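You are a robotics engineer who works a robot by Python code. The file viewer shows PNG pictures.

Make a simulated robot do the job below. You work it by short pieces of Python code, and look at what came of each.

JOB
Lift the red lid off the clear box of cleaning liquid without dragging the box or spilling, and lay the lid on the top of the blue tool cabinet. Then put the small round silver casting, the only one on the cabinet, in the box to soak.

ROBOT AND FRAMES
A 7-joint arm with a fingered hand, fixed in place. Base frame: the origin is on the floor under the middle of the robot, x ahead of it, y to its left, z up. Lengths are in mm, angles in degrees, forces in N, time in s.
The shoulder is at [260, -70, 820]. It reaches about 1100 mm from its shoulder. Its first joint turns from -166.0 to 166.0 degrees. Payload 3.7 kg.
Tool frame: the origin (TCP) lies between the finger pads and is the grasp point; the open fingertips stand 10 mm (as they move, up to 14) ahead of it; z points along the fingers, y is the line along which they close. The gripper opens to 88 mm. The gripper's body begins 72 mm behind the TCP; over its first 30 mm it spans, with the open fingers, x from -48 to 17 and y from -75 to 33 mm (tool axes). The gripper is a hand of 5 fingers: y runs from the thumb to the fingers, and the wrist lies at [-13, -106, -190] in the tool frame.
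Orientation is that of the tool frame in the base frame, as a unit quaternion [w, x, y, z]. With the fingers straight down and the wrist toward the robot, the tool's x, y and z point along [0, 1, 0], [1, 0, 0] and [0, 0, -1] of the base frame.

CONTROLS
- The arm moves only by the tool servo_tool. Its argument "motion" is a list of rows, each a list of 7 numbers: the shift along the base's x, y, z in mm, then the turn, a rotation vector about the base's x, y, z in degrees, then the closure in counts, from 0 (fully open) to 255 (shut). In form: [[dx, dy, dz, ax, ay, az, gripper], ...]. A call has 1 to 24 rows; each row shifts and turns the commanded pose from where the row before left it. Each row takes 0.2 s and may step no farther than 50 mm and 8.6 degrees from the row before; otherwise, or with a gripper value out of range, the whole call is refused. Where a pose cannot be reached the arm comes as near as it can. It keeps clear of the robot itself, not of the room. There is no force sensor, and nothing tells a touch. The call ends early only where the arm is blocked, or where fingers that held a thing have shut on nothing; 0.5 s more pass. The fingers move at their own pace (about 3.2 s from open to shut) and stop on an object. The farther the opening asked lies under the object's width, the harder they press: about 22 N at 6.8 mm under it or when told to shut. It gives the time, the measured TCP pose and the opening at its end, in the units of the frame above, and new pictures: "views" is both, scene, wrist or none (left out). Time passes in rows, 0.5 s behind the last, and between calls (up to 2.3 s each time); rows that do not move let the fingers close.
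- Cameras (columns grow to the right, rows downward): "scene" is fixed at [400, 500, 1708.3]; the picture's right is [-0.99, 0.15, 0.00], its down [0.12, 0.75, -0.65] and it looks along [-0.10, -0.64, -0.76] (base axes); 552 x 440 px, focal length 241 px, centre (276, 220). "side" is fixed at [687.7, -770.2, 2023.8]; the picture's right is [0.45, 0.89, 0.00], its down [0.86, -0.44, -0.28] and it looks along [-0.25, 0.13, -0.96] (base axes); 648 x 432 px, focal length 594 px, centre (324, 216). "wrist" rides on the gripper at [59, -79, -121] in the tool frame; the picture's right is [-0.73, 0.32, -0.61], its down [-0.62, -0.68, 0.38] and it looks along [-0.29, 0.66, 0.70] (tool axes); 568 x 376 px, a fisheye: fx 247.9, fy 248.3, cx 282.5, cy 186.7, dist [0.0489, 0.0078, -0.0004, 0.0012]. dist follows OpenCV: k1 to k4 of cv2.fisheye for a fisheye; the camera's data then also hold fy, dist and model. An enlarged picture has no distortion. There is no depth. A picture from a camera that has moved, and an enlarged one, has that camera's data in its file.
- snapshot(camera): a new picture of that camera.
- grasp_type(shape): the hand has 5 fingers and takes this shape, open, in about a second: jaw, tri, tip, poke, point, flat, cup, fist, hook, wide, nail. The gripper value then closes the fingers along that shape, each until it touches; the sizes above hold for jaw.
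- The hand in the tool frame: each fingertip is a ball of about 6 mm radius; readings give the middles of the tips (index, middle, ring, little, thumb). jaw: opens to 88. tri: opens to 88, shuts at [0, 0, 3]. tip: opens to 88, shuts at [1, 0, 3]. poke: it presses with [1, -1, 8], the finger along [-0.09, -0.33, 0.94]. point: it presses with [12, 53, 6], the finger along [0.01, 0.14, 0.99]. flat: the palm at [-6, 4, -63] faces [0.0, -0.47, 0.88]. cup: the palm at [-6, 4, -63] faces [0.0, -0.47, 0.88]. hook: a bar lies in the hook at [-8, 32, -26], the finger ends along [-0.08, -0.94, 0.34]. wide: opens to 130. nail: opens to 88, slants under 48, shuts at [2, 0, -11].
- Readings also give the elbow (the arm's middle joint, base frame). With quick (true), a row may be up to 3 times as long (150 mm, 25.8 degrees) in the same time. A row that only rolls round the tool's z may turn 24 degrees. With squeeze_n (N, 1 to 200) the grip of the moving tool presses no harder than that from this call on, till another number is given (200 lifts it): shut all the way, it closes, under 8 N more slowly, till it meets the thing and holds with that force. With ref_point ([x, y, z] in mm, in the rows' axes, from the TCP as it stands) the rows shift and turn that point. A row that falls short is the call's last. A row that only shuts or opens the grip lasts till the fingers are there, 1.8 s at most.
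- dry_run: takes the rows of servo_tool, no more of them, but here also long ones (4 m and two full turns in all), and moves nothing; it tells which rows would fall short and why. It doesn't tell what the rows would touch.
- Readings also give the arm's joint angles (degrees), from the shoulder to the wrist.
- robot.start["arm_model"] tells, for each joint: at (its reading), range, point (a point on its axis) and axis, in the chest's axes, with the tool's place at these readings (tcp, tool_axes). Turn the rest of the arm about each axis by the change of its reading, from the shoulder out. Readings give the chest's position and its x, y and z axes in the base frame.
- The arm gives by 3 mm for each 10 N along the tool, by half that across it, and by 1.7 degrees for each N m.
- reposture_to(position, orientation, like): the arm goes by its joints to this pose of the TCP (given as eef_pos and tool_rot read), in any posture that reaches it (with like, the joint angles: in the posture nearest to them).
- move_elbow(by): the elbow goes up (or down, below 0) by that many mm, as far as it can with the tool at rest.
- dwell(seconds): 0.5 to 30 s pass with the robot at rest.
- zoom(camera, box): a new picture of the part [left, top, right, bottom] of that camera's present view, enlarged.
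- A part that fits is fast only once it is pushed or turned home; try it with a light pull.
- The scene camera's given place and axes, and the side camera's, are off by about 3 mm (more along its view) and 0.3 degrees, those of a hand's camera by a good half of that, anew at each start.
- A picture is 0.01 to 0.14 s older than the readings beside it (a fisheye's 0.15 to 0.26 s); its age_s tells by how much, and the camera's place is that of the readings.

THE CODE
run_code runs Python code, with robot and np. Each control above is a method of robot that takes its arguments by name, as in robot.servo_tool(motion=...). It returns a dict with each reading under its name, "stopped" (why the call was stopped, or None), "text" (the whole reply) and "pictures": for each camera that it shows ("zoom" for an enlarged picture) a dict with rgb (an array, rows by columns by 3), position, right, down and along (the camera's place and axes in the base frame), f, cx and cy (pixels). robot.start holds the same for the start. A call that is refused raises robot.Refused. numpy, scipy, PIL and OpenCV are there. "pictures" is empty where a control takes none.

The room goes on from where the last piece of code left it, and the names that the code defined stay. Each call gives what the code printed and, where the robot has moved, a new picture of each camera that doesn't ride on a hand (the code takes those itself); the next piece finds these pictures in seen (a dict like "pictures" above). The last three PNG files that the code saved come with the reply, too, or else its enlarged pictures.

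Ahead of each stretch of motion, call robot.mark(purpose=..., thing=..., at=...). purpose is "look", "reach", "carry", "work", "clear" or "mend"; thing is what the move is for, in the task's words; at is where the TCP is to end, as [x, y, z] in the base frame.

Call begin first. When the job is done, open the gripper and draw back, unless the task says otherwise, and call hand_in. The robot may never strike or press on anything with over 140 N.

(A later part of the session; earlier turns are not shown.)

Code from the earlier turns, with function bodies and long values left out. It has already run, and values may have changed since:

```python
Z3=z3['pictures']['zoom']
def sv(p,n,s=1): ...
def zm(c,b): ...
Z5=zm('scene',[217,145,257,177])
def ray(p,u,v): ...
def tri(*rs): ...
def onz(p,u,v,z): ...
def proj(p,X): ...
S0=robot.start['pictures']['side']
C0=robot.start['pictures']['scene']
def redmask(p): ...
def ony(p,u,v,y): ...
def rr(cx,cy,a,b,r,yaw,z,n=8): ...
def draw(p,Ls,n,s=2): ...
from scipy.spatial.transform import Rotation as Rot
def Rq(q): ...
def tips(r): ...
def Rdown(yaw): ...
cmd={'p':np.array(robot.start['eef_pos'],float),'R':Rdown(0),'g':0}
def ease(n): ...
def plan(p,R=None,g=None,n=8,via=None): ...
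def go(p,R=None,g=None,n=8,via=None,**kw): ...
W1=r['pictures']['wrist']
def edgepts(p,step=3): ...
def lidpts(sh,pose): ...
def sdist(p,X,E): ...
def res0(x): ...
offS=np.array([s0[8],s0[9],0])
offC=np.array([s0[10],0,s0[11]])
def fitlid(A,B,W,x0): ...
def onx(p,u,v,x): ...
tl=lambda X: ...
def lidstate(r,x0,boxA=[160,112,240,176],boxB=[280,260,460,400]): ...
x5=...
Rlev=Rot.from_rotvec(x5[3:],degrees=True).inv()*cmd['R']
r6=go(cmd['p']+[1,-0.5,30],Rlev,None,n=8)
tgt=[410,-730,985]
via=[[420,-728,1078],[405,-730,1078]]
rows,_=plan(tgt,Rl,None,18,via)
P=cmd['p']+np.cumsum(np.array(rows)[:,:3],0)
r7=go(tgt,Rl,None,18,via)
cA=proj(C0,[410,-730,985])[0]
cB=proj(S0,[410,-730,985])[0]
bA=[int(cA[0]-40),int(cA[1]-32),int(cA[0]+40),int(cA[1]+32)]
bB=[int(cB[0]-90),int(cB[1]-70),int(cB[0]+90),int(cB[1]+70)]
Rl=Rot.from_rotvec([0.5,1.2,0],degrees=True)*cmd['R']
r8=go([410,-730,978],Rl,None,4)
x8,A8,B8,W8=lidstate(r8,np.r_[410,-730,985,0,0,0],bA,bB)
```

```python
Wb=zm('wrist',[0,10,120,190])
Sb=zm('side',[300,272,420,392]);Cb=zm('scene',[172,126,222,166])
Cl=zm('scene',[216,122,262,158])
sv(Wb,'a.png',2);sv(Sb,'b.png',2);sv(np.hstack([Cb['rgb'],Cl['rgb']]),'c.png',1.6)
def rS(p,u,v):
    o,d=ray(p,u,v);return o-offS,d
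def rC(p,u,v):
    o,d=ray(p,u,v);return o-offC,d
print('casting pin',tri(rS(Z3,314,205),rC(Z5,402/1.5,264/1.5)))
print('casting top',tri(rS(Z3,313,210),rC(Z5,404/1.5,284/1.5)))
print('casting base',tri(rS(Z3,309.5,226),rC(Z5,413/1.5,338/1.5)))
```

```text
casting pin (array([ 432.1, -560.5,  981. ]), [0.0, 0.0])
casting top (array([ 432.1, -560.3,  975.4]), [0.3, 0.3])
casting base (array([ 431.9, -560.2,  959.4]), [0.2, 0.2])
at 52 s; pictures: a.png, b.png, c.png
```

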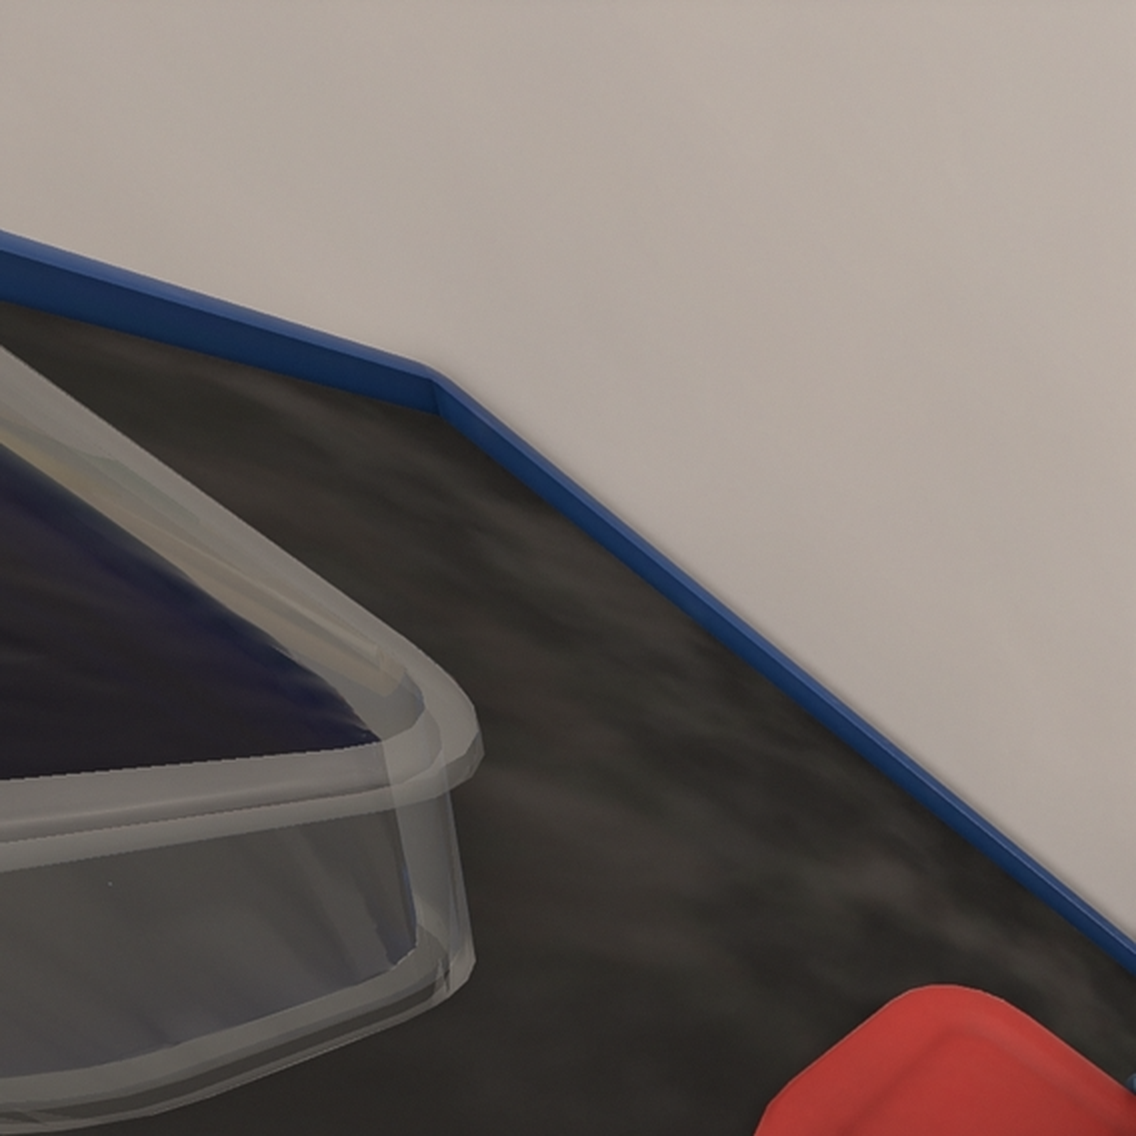

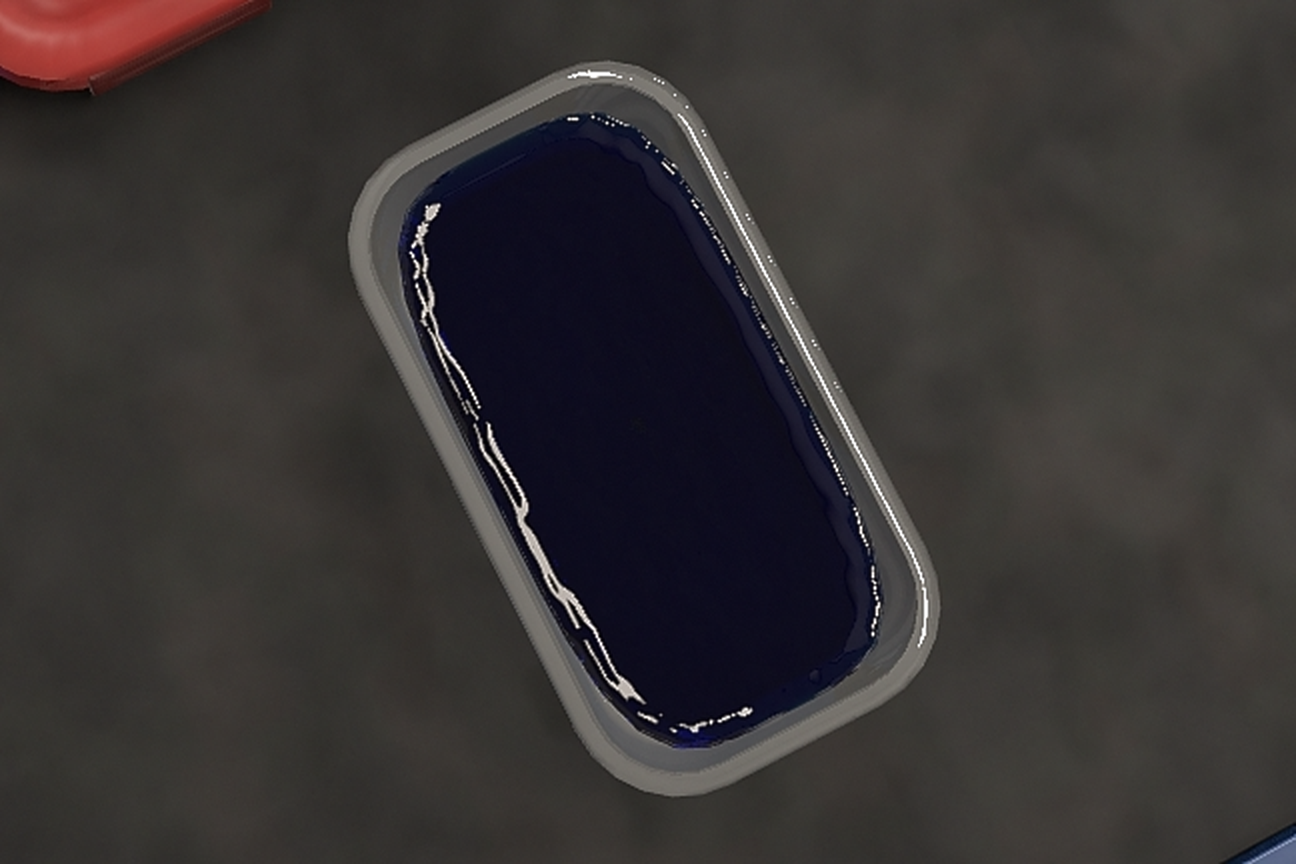

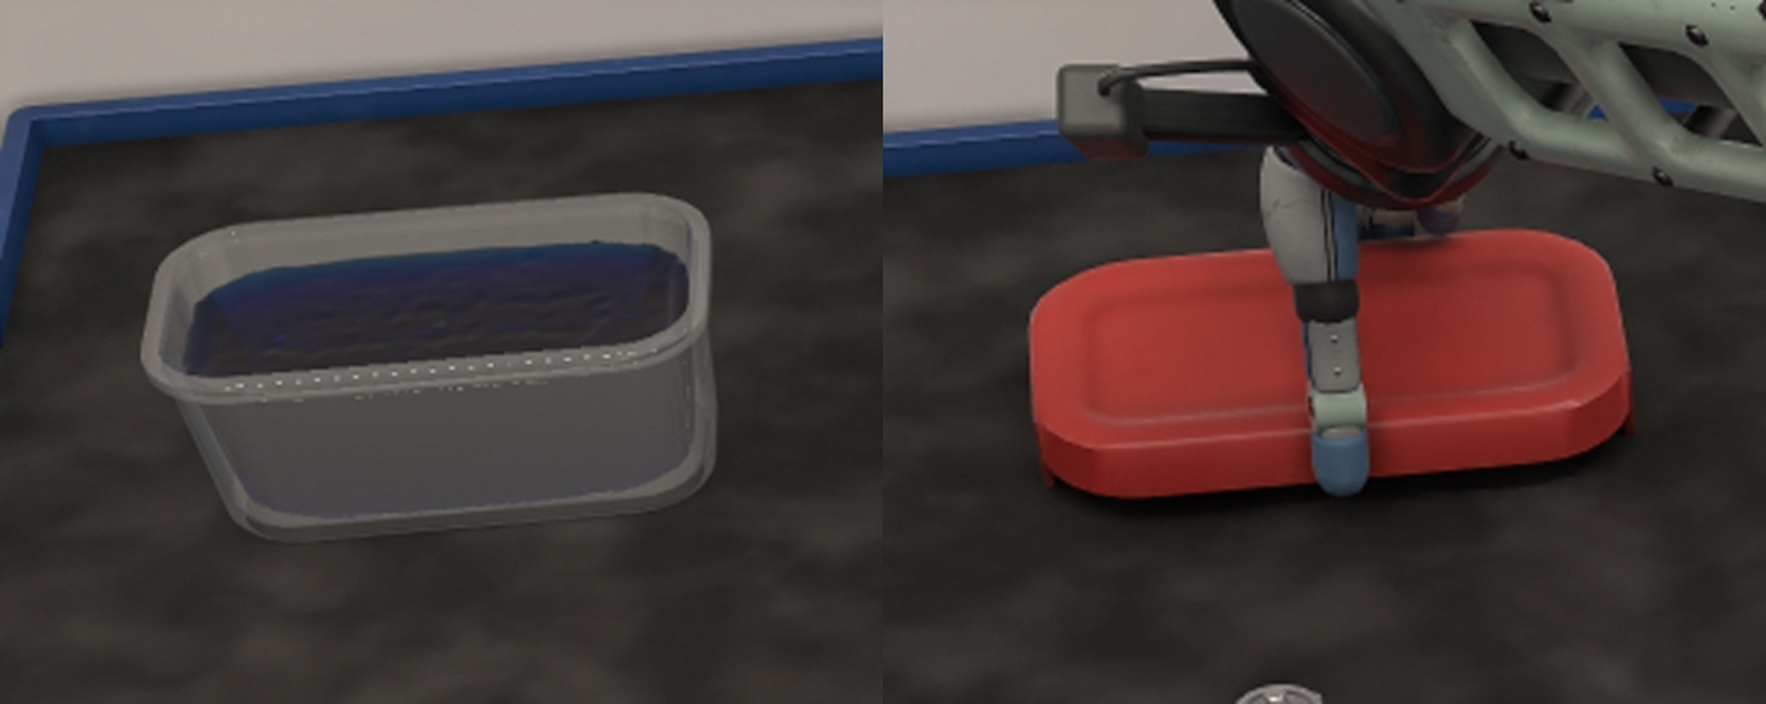

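```python
print('tab bottom',tri(rS(Sb,271/2,8/2),rC(Cl,(1046-883.2)/1.6,488/1.6)))
print('mat corner',tri(ray(Wb,440/2,414/2),rC(Cb,43/1.6,149/1.6)),'rim corner',tri(ray(Wb,434/2,378/2),rC(Cb,33/1.6,120/1.6)))
print('mat corner via W1',tri(ray(Wb,440/2,414/2),ray(W1,418/2,127/2),rC(Cb,43/1.6,149/1.6)))
Zw=zm('side',[290,120,350,160])
print('wrench ring',tri(rS(S0,238.3,158.6),rC(A8,975/2,451/2)))
def onzS(p,u,v,z):
    o,d=rS(p,u,v);return o+d*(z-o[2])/d[2]
for n,(u,v) in dict(outer_near=(815,335),inner_near=(790,348),inner_far=(490,490),outer_far=(465,503),outer_mx=(480,105),inner_mx=(490,128),inner_px=(800,722),outer_px=(812,745)).items():
    print(n,onzS(Sb,u/2,v/2,1020))
def onyC(p,u,v,y):
    o,d=rC(p,u,v);return o+d*(y-o[1])/d[1]
print('rim far',onyC(Cb,430/1.6,208/1.6,-724.5),'liquid far',onyC(Cb,430/1.6,252/1.6,-714),'bottom near',onyC(Cb,460/1.6,530/1.6,-641),'liq bottom',onyC(Cb,460/1.6,509/1.6,-644))
print('casting r',np.linalg.norm(onzS(Z3,313,210,975.4)-onzS(Z3,356,210,975.4)),np.linalg.norm(onzS(Z3,309.5,226,959)-onzS(Z3,359.5,226,959)))
for u,v in [(299,168),(336,173),(359,201),(354,234),(325,255),(290,251),(267,222),(271,189)]:
    q=onzS(Z3,u,v,974)-onzS(Z3,312.5,211.5,974);print(round(np.degrees(np.arctan2(q[1],q[0]))),round(np.linalg.norm(q),1),end='; ')
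```

```text
tab bottom (array([ 493.5, -706.5,  957.3]), [0.4, 0.4])
mat corner (array([ 784.9, -891.1,  954.6]), [0.2, 0.2]) rim corner (array([ 785.2, -892.2,  964.5]), [0.2, 0.2])
mat corner via W1 (array([ 782.4, -889.5,  955.9]), [0.2, 2.2, 2.1])
wrench ring (array([ 237.4, -725.9,  966.8]), [0.4, 0.4])
outer_near [ 630.93 -632.   1020.  ]
inner_near [ 630.92 -638.62 1020.  ]
inner_far [ 628.   -715.74 1020.  ]
outer_far [ 628.   -722.22 1020.  ]
outer_mx [ 547.6  -676.73 1020.  ]
inner_mx [ 553.53 -677.14 1020.  ]
inner_px [ 705.95 -676.79 1020.  ]
outer_px [ 711.63 -676.78 1020.  ]
rim far [ 633.03 -724.5  1015.78] liquid far [ 634.5  -714.   1007.35] bottom near [ 633.63 -641.    957.88] liq bottom [ 632.52 -644.    963.14]
casting r 11.95260071289281 14.09917482322227
169 13.2; 122 13.1; 76 13.4; 33 13.2; -13 13.0; -56 13.2; -104 13.1; -147 13.2;
at 55 s; pictures: 062_zoom.png
```

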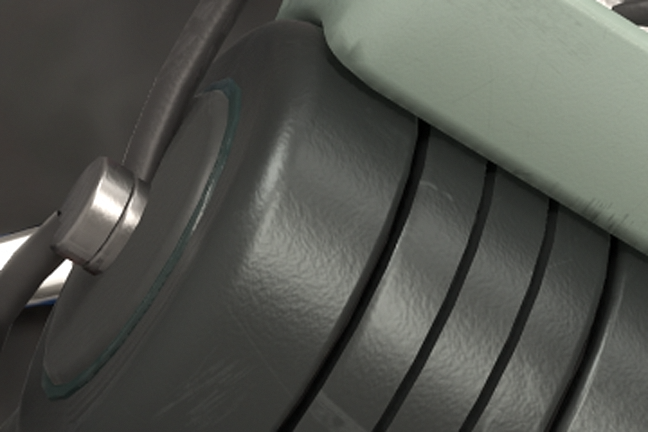

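```python
r9=go([410,-730,974.5],None,None,2)
x9,A9,B9,W9=lidstate(r9,np.r_[410,-730,982,0,0,0],bA,bB)
Cl2=zm('scene',[216,122,262,158]);sv(np.hstack([Cl['rgb'],Cl2['rgb']]),'b.png',1.6)
```

```text
None clock: 58.3
eef_pos: [409.8, -730.1, 978.9]
tool_rot: [0.038, 0.998, 0.004, 0.059]
grip_width: 91.9
shape: wide
fingertips: [[5.0, 54.3, 0.3], [-8.4, 52.9, 2.4], [-23.3, 53.1, 0.1], [-35.8, 45.9, -15.3], [-0.1, -53.5, -1.8]]
joint angles: [-53.9, -23.3, -116.7, 97.0, -47.8, 36.7, 49.5]
elbow: [168.0, -255.5, 1240.5]
joints allow a turn about the tool's z of: [130.0, -150.0]
chest position: [261.1, -1.6, 819.2]
chest axes: [[1.0, 0.0, -0.0005], [0.0, 1.0, 0.001], [0.0005, -0.001, 1.0]]
lid [ 408.8  -730.76  983.48    0.2    -0.12    0.25]
[[  5.9 -53.5   0. ]
 [ -7.1 -52.4  -3.7]
 [-22.2 -52.5  -3.1]
 [-36.4 -44.2  10.1]
 [  0.7  54.1  -7.1]]
at 62 s; pictures: scene, side, a.png, c.png, b.png
```

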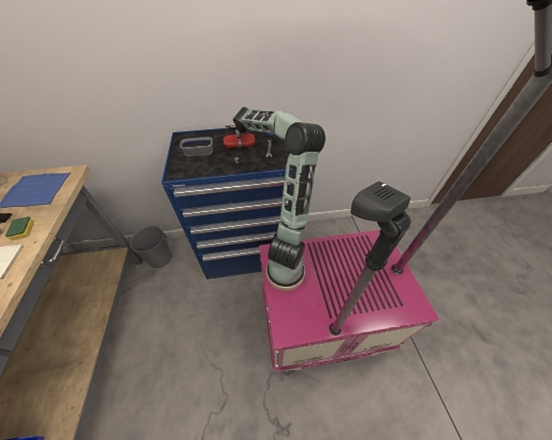

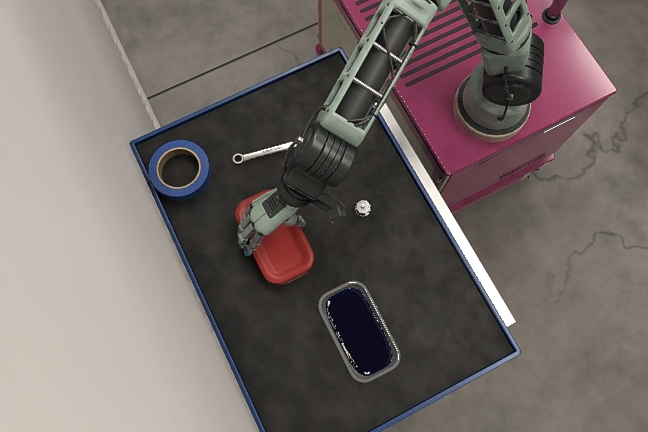

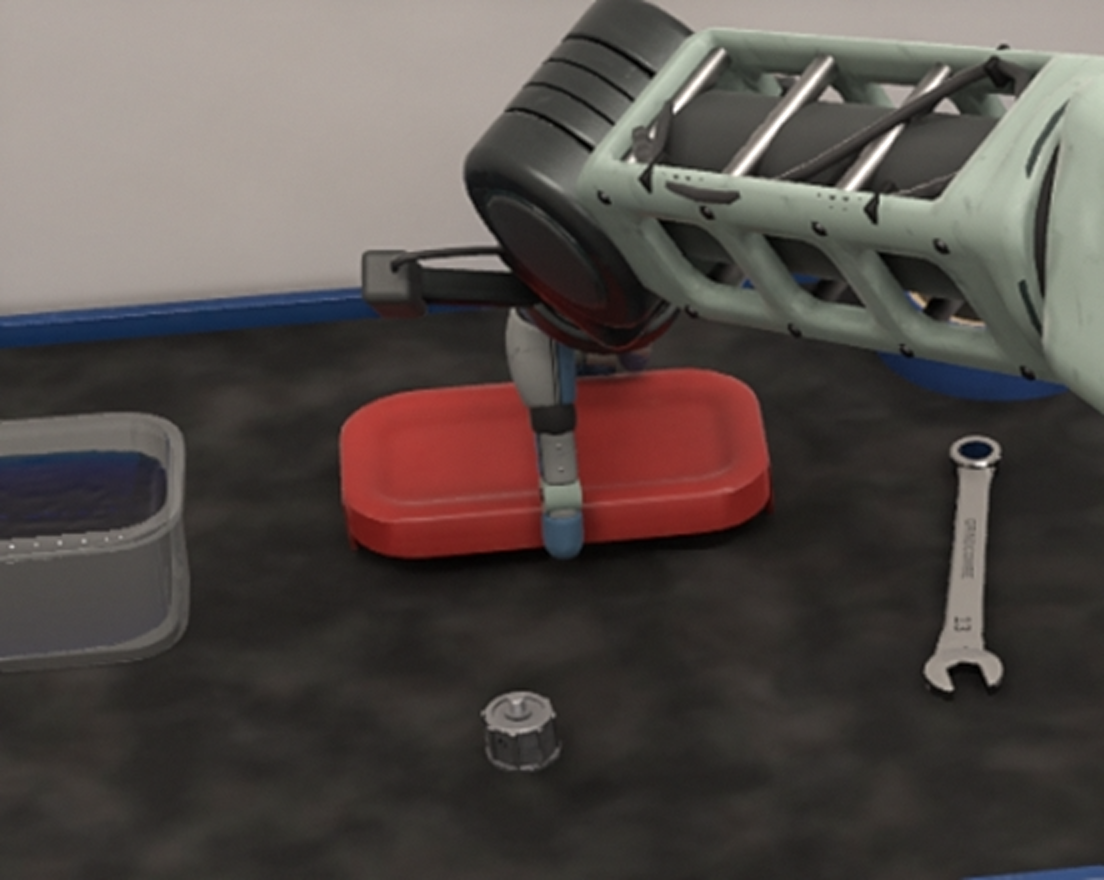

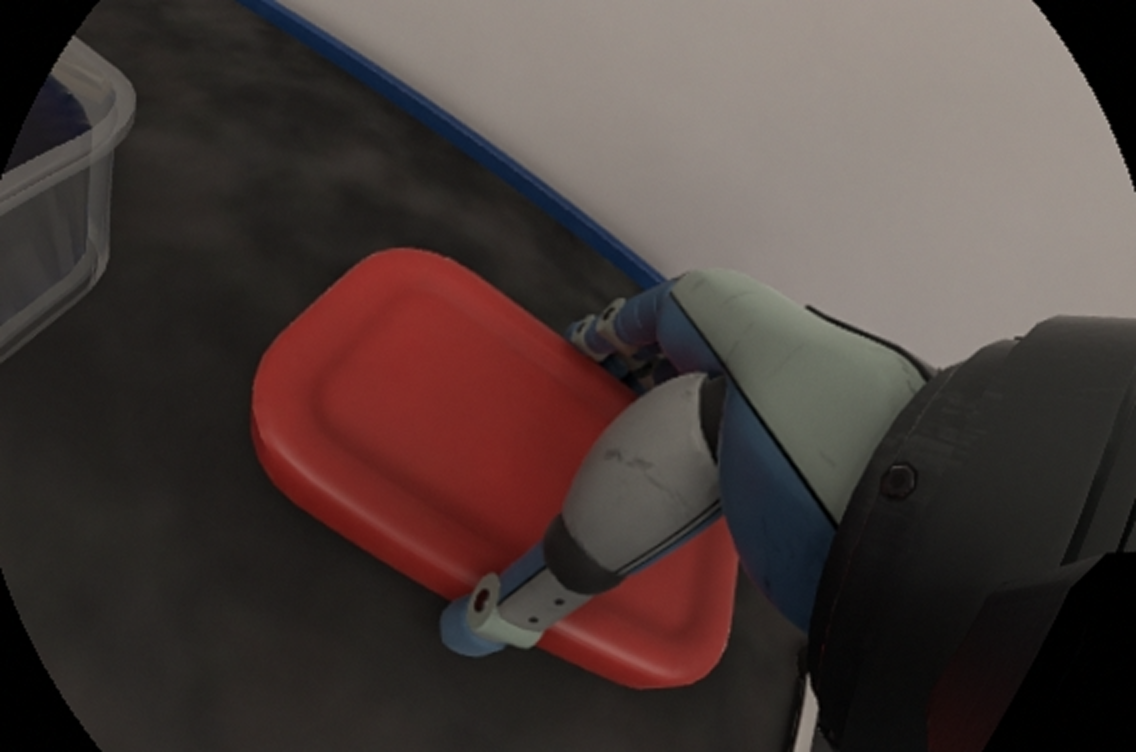

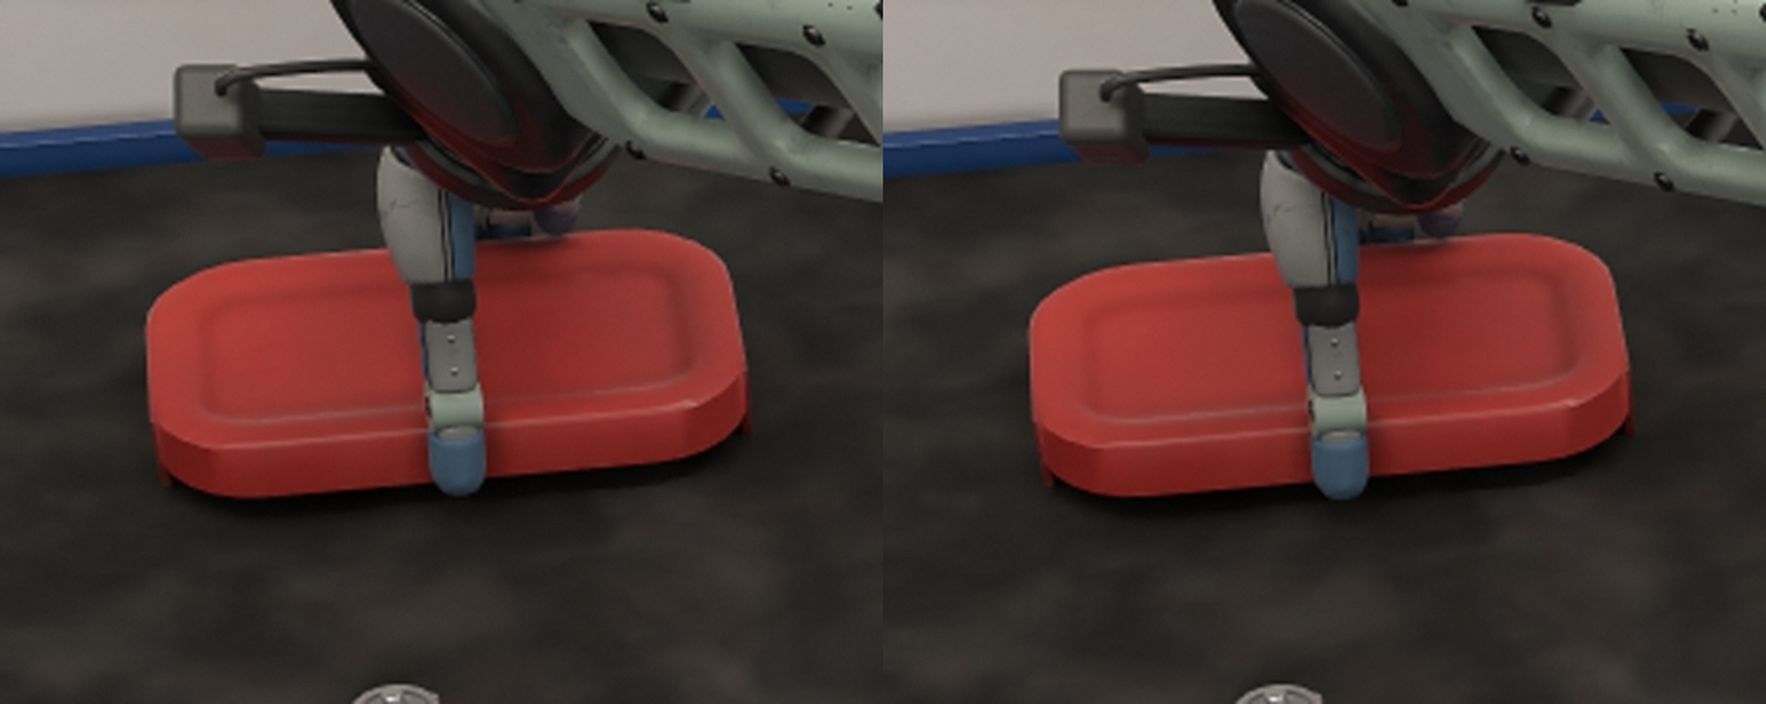

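```python
robot.mark(purpose='clear',thing='red lid',at=[410,-730,1005])
rows=[[0,0,0,0,0,0,15],[0,0,5,0,0,0,15],[0,0,11,0,0,0,15],[0,0,14.5,0,0,0,15]]
r=robot.servo_tool(motion=rows);cmd['g']=15;cmd['p']=cmd['p']+[0,0,30.5]
print(r['stopped'],r['eef_pos'],r['grip_width'])
assert r['grip_width']>112
robot.mark(purpose='reach',thing='small round silver casting',at=[433,-559,969])
r=go([433,-558.7,1015],Rdown(-35),None,n=12,via=[[420,-660,1050]])
r=robot.grasp_type(shape='tri');cmd['g']=0;print(r['text'])
r10=r
W=robot.snapshot(camera='wrist')['pictures']['wrist']
cA=proj(C0,[437,-560,1005])[0];cB=proj(S0,[435,-560,1000])[0]
bA2=[int(cA[0]-40),int(cA[1]-32),int(cA[0]+40),int(cA[1]+32)];bB2=[int(cB[0]-90),int(cB[1]-70),int(cB[0]+90),int(cB[1]+70)]
A=zm('scene',bA2);B=zm('side',bB2)
circ=lambda c,r_,z:np.array([[c[0]+r_*np.cos(t),c[1]+r_*np.sin(t),z] for t in np.linspace(0,2*np.pi,24,endpoint=False)])
Cs=[circ([432,-560.3],12,975.4),circ([432,-560.3],14,958.5)]
T=tips(r)
draw(A,[t[None]+offC for t in T],'a.png');draw(B,[t[None]+offS for t in T],'b.png');draw(W,[t[None] for t in T]+Cs,'c.png')
```

```text
None [409.2, -731.1, 1006.6] 123.5
None clock: 67.9
eef_pos: [432.1, -557.7, 1017.5]
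tool_rot: [0.001, 0.887, 0.461, 0.0]
grip_width: 123.5
shape: wide
fingertips: [[4.8, 67.1, -8.1], [-9.1, 66.5, -7.6], [-23.5, 68.9, -11.6], [-38.2, 62.7, -29.1], [-0.1, -67.7, -10.6]]
joint angles: [-26.7, -38.8, -71.2, 107.5, -34.3, 50.5, -3.7]
elbow: [22.6, -230.4, 1195.7]
joints allow a turn about the tool's z of: [200.0, -110.0]
chest position: [261.1, -1.7, 819.2]
chest axes: [[1.0, 0.0, -0.0005], [0.0, 1.0, 0.0011], [0.0005, -0.0011, 1.0]]
clock: 69.1
eef_pos: [431.7, -558.0, 1017.4]
tool_rot: [0.001, 0.887, 0.461, 0.001]
grip_width: 85.9
shape: tri
fingertips: [[7.5, 50.8, 2.5], [-8.2, 49.5, 2.5], [-21.1, -6.0, -40.8], [-31.4, -7.1, -45.8], [1.0, -52.0, 0.9]]
joint angles: [-26.7, -38.8, -71.3, 107.5, -34.3, 50.5, -3.7]
elbow: [22.6, -230.4, 1195.7]
chest position: [261.1, -1.7, 819.2]
chest axes: [[1.0, 0.0, -0.0005], [0.0, 1.0, 0.0011], [0.0005, -0.0011, 1.0]]
at 71 s; pictures: scene, side, a.png, b.png, c.png
```

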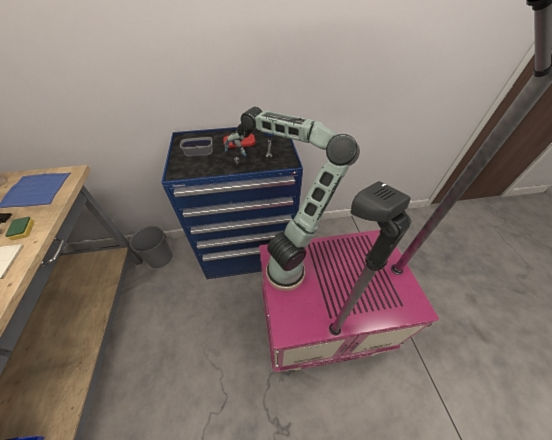

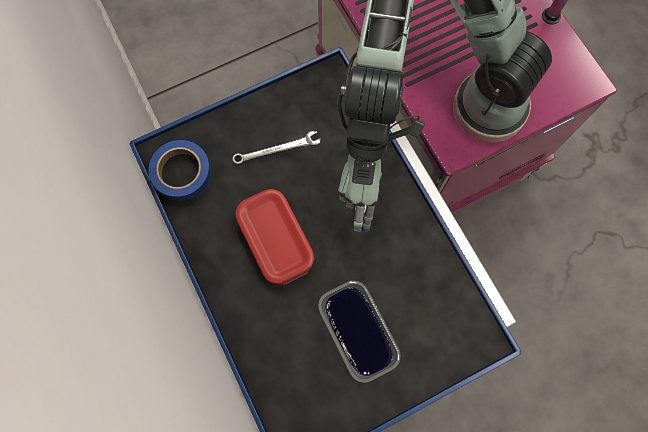

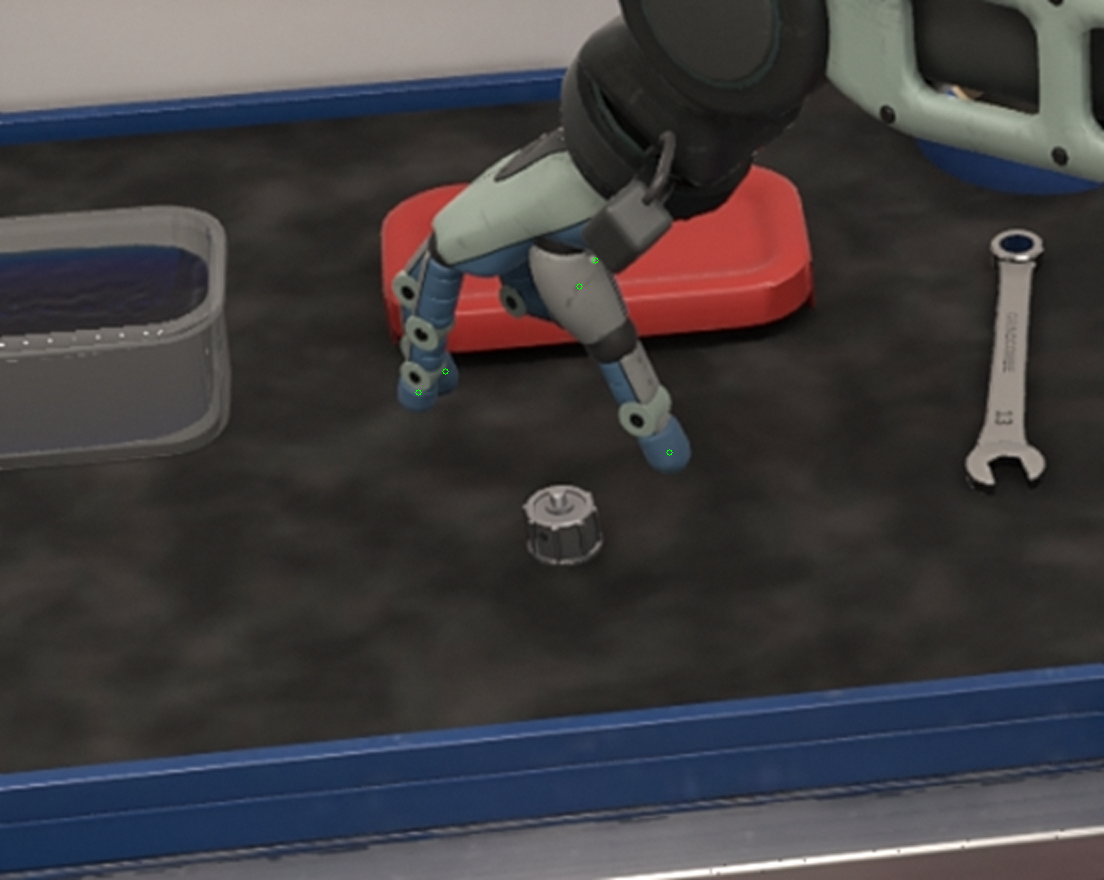

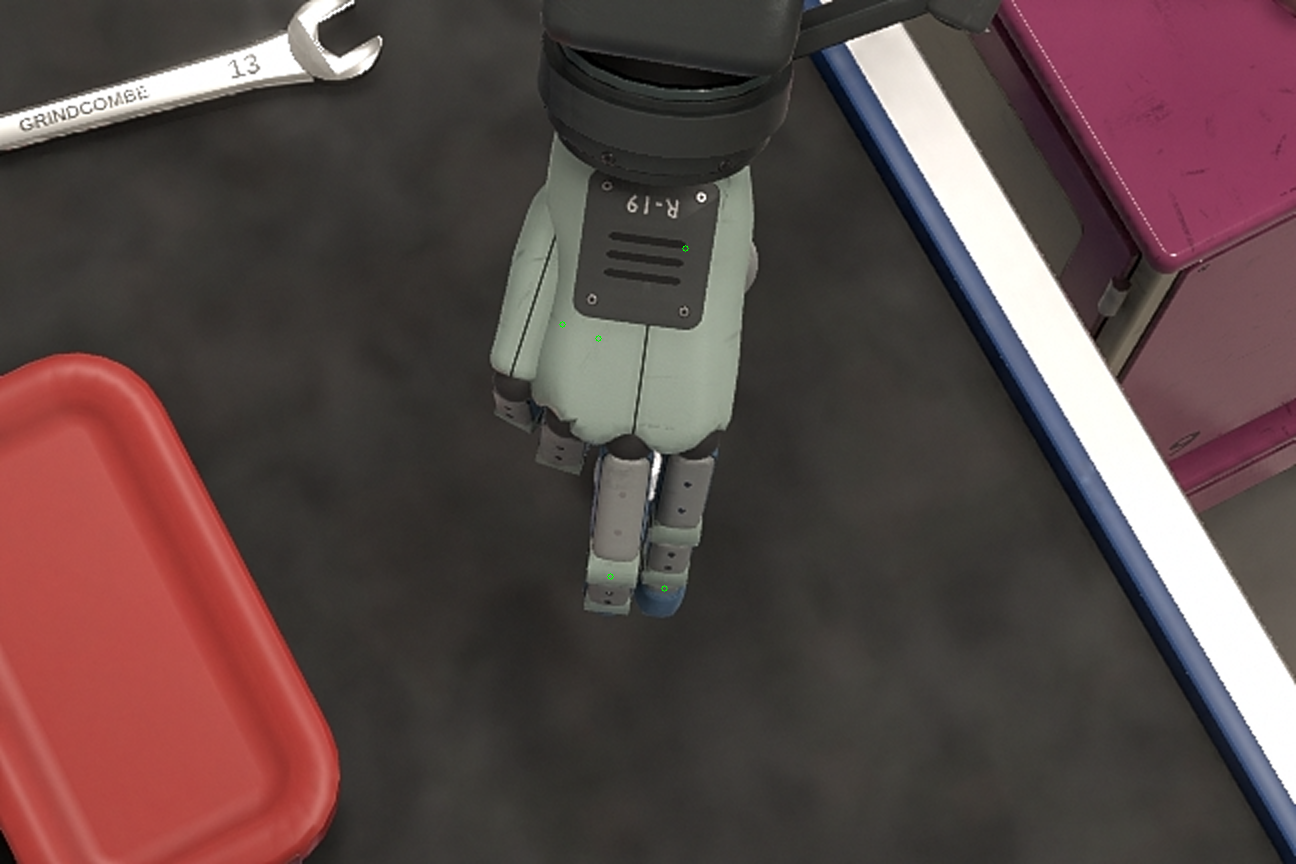

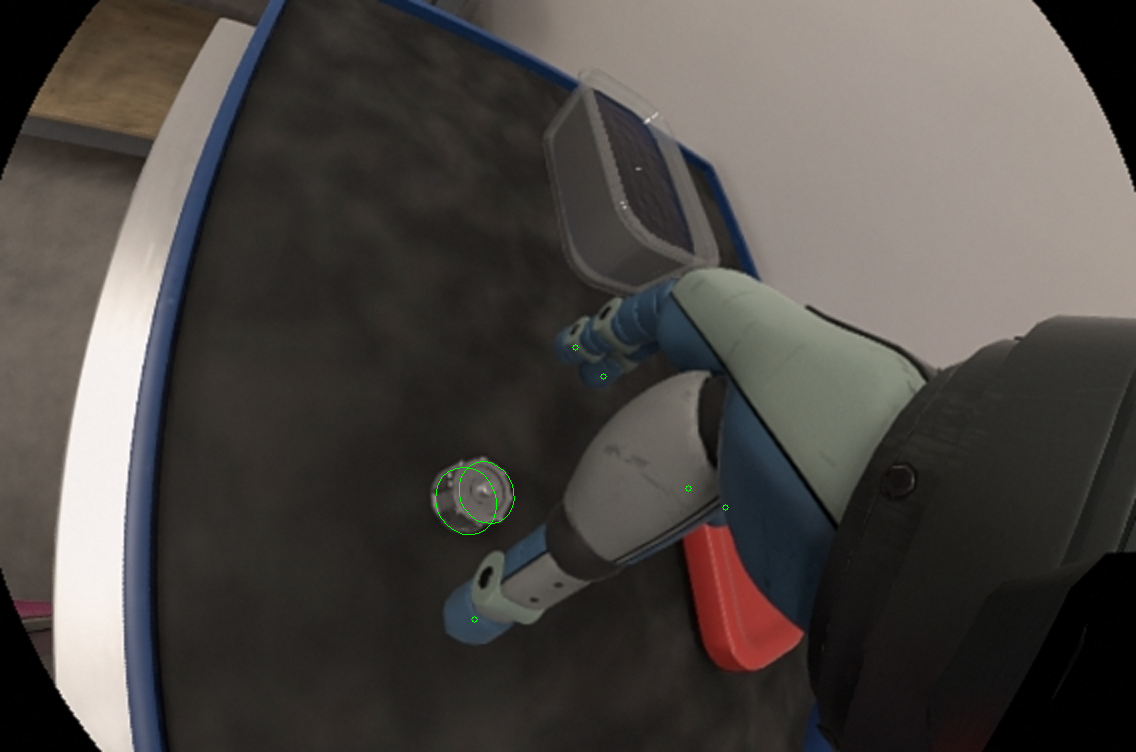

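```python
r=go([433.5,-560.3,971],None,130,n=9)
W=robot.snapshot(camera='wrist')['pictures']['wrist']
A=zm('scene',[212,130,262,170]);B=zm('side',bB2)
T=tips(r);print(T)
Cs=[circ([432.8,-560],12,975.4),circ([432.8,-560],14,958.5)]
draw(A,[t[None]+offC for t in T],'a.png');draw(B,[t[None]+offS for t in T],'b.png');draw(W,[t[None] for t in T]+Cs,'c.png')
```

```text
None clock: 76.1
eef_pos: [433.3, -560.4, 973.0]
tool_rot: [0.001, 0.887, 0.461, 0.001]
grip_width: 40.1
shape: tri
fingertips: [[6.4, 25.5, 2.9], [-7.9, 25.8, 2.6], [-20.2, -6.1, -47.4], [-29.3, -7.2, -52.6], [0.2, -26.3, 2.0]]
joint angles: [-27.3, -39.1, -74.9, 112.1, -36.1, 44.9, -3.1]
elbow: [21.8, -237.6, 1187.7]
joints allow a turn about the tool's z of: [230.0, -160.0]
chest position: [261.1, -1.7, 819.2]
chest axes: [[1.0, 0.0, -0.0005], [0.0, 1.0, 0.0011], [0.0005, -0.0011, 1.0]]
[[ 457.85 -569.82  970.17]
 [ 449.88 -581.69  970.46]
 [ 416.57 -573.39 1020.37]
 [ 410.43 -580.2  1025.56]
 [ 411.9  -545.12  970.93]]
at 78 s; pictures: scene, side, a.png, b.png, c.png
```

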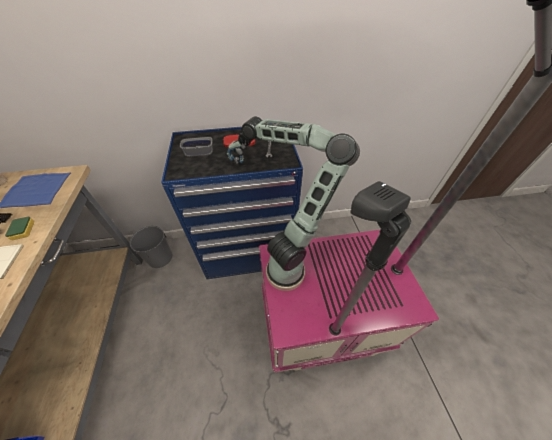

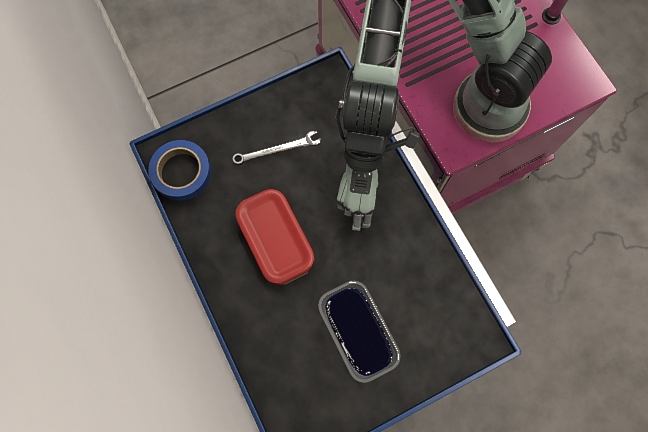

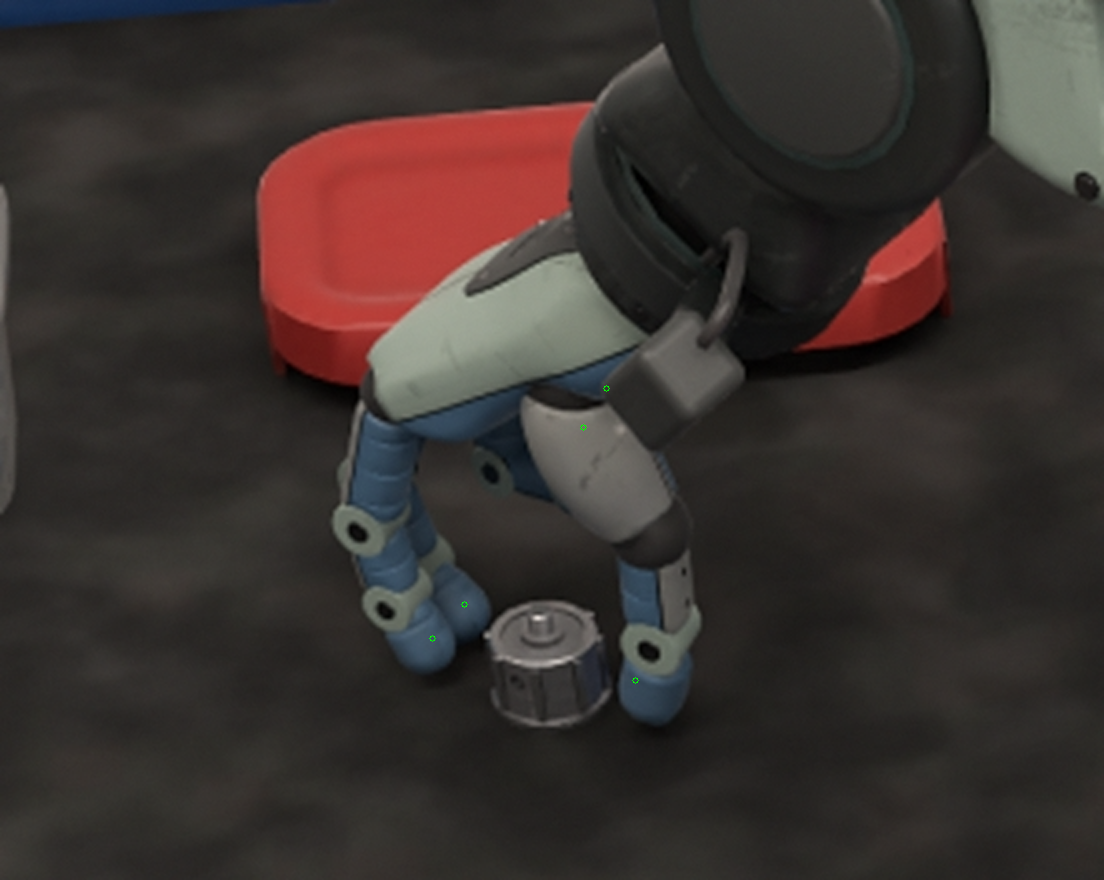

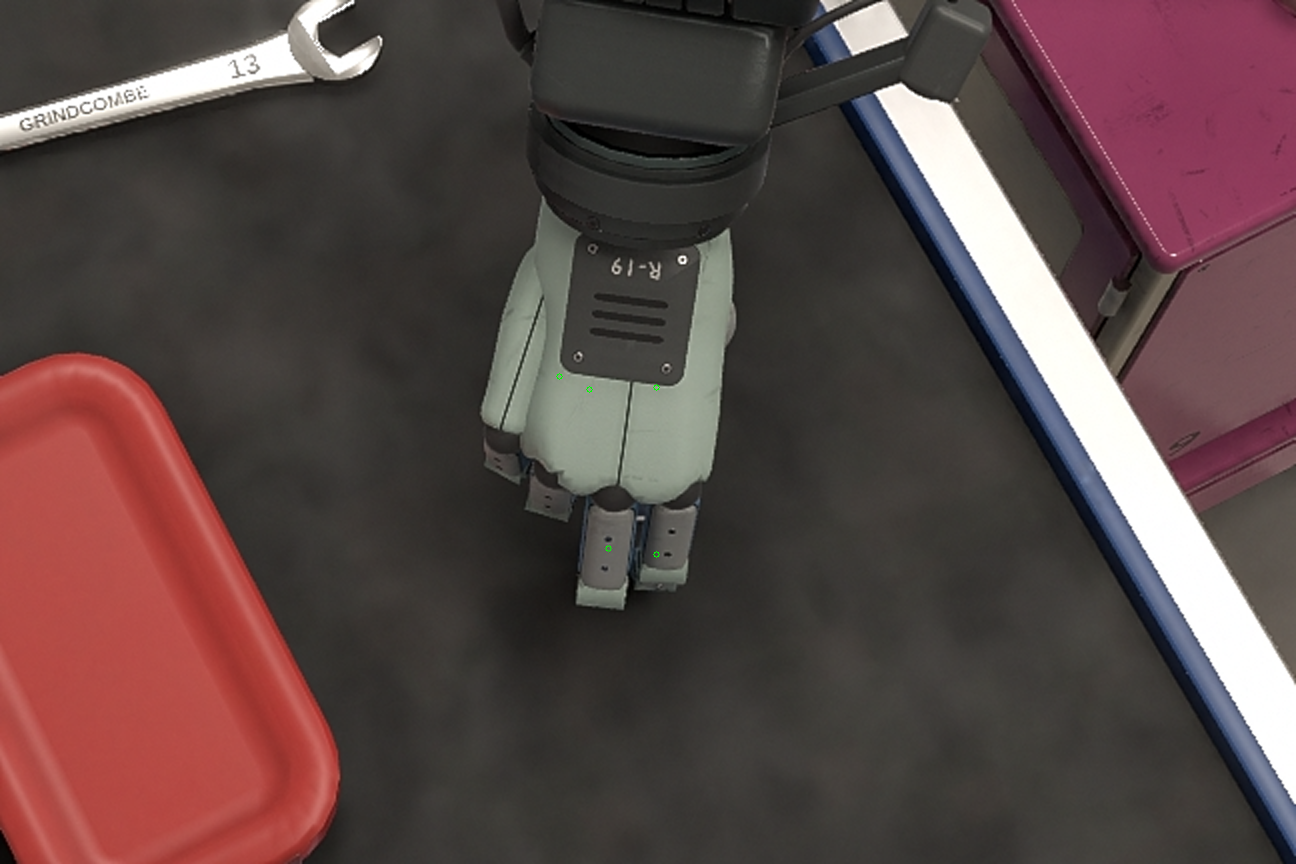

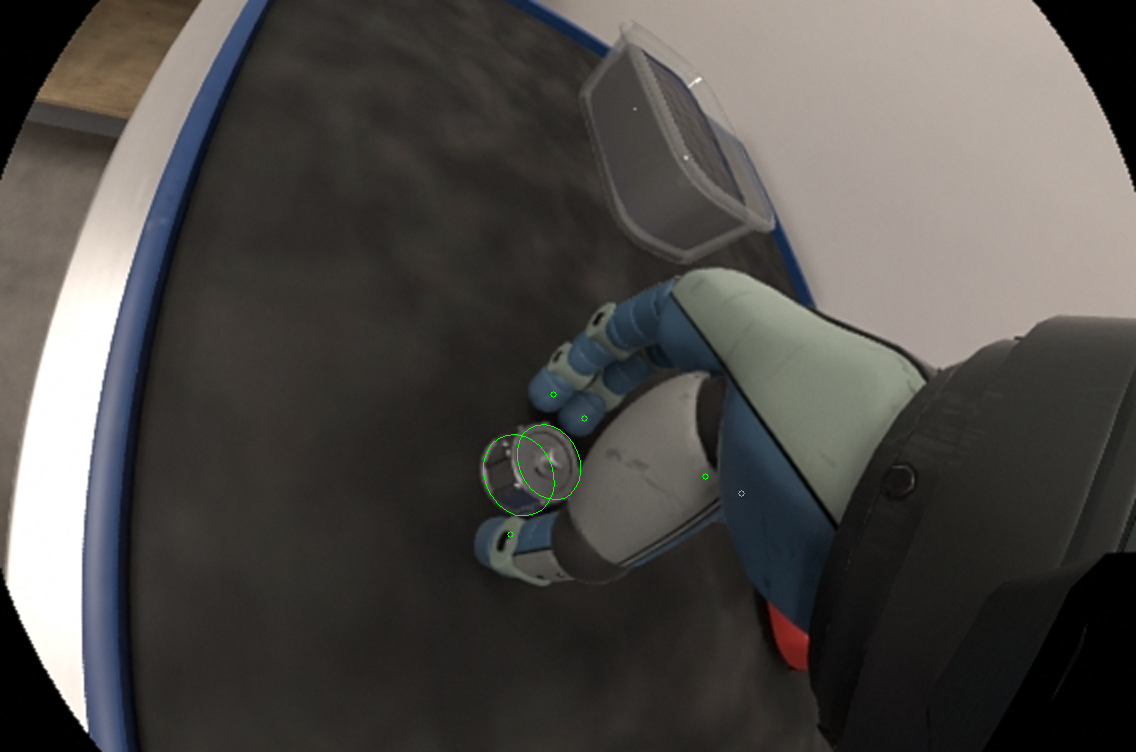

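```python
r=robot.servo_tool(motion=[[0,0.5,-2,0,0,0,150],[0,0,0,0,0,0,230]],squeeze_n=9);cmd['g']=230;cmd['p']=cmd['p']+[0,0.5,-2]
print(r['stopped'],r['text']);r11=r
W=robot.snapshot(camera='wrist')['pictures']['wrist'];W11=W
A=zm('scene',[212,130,262,170]);Wz=zm('wrist',[220,180,320,280])
T=tips(r);print(T)
draw(A,[],'a.png');draw(Wz,[],'b.png',1.5)
```

```text
None clock: 82.3
eef_pos: [432.2, -559.6, 970.9]
tool_rot: [0.001, 0.887, 0.461, 0.001]
grip_width: 22.7
shape: tri
fingertips: [[7.4, 16.6, 3.1], [-8.2, 16.9, 3.9], [-21.3, -5.7, -49.5], [-29.6, -6.0, -55.7], [0.3, -16.8, 2.1]]
joint angles: [-27.1, -39.2, -74.9, 112.4, -36.2, 44.6, -3.1]
elbow: [21.7, -237.5, 1189.2]
joints allow a turn about the tool's z of: [230.0, -160.0]
chest position: [261.1, -1.7, 819.2]
chest axes: [[1.0, 0.0, -0.0005], [0.0, 1.0, 0.0011], [0.0005, -0.0011, 1.0]]
[[ 450.05 -563.09  967.85]
 [ 441.33 -576.03  967.04]
 [ 415.16 -573.71 1020.37]
 [ 410.13 -580.33 1026.56]
 [ 418.63 -549.7   968.75]]
at 84 s; pictures: scene, side, a.png, b.png
```

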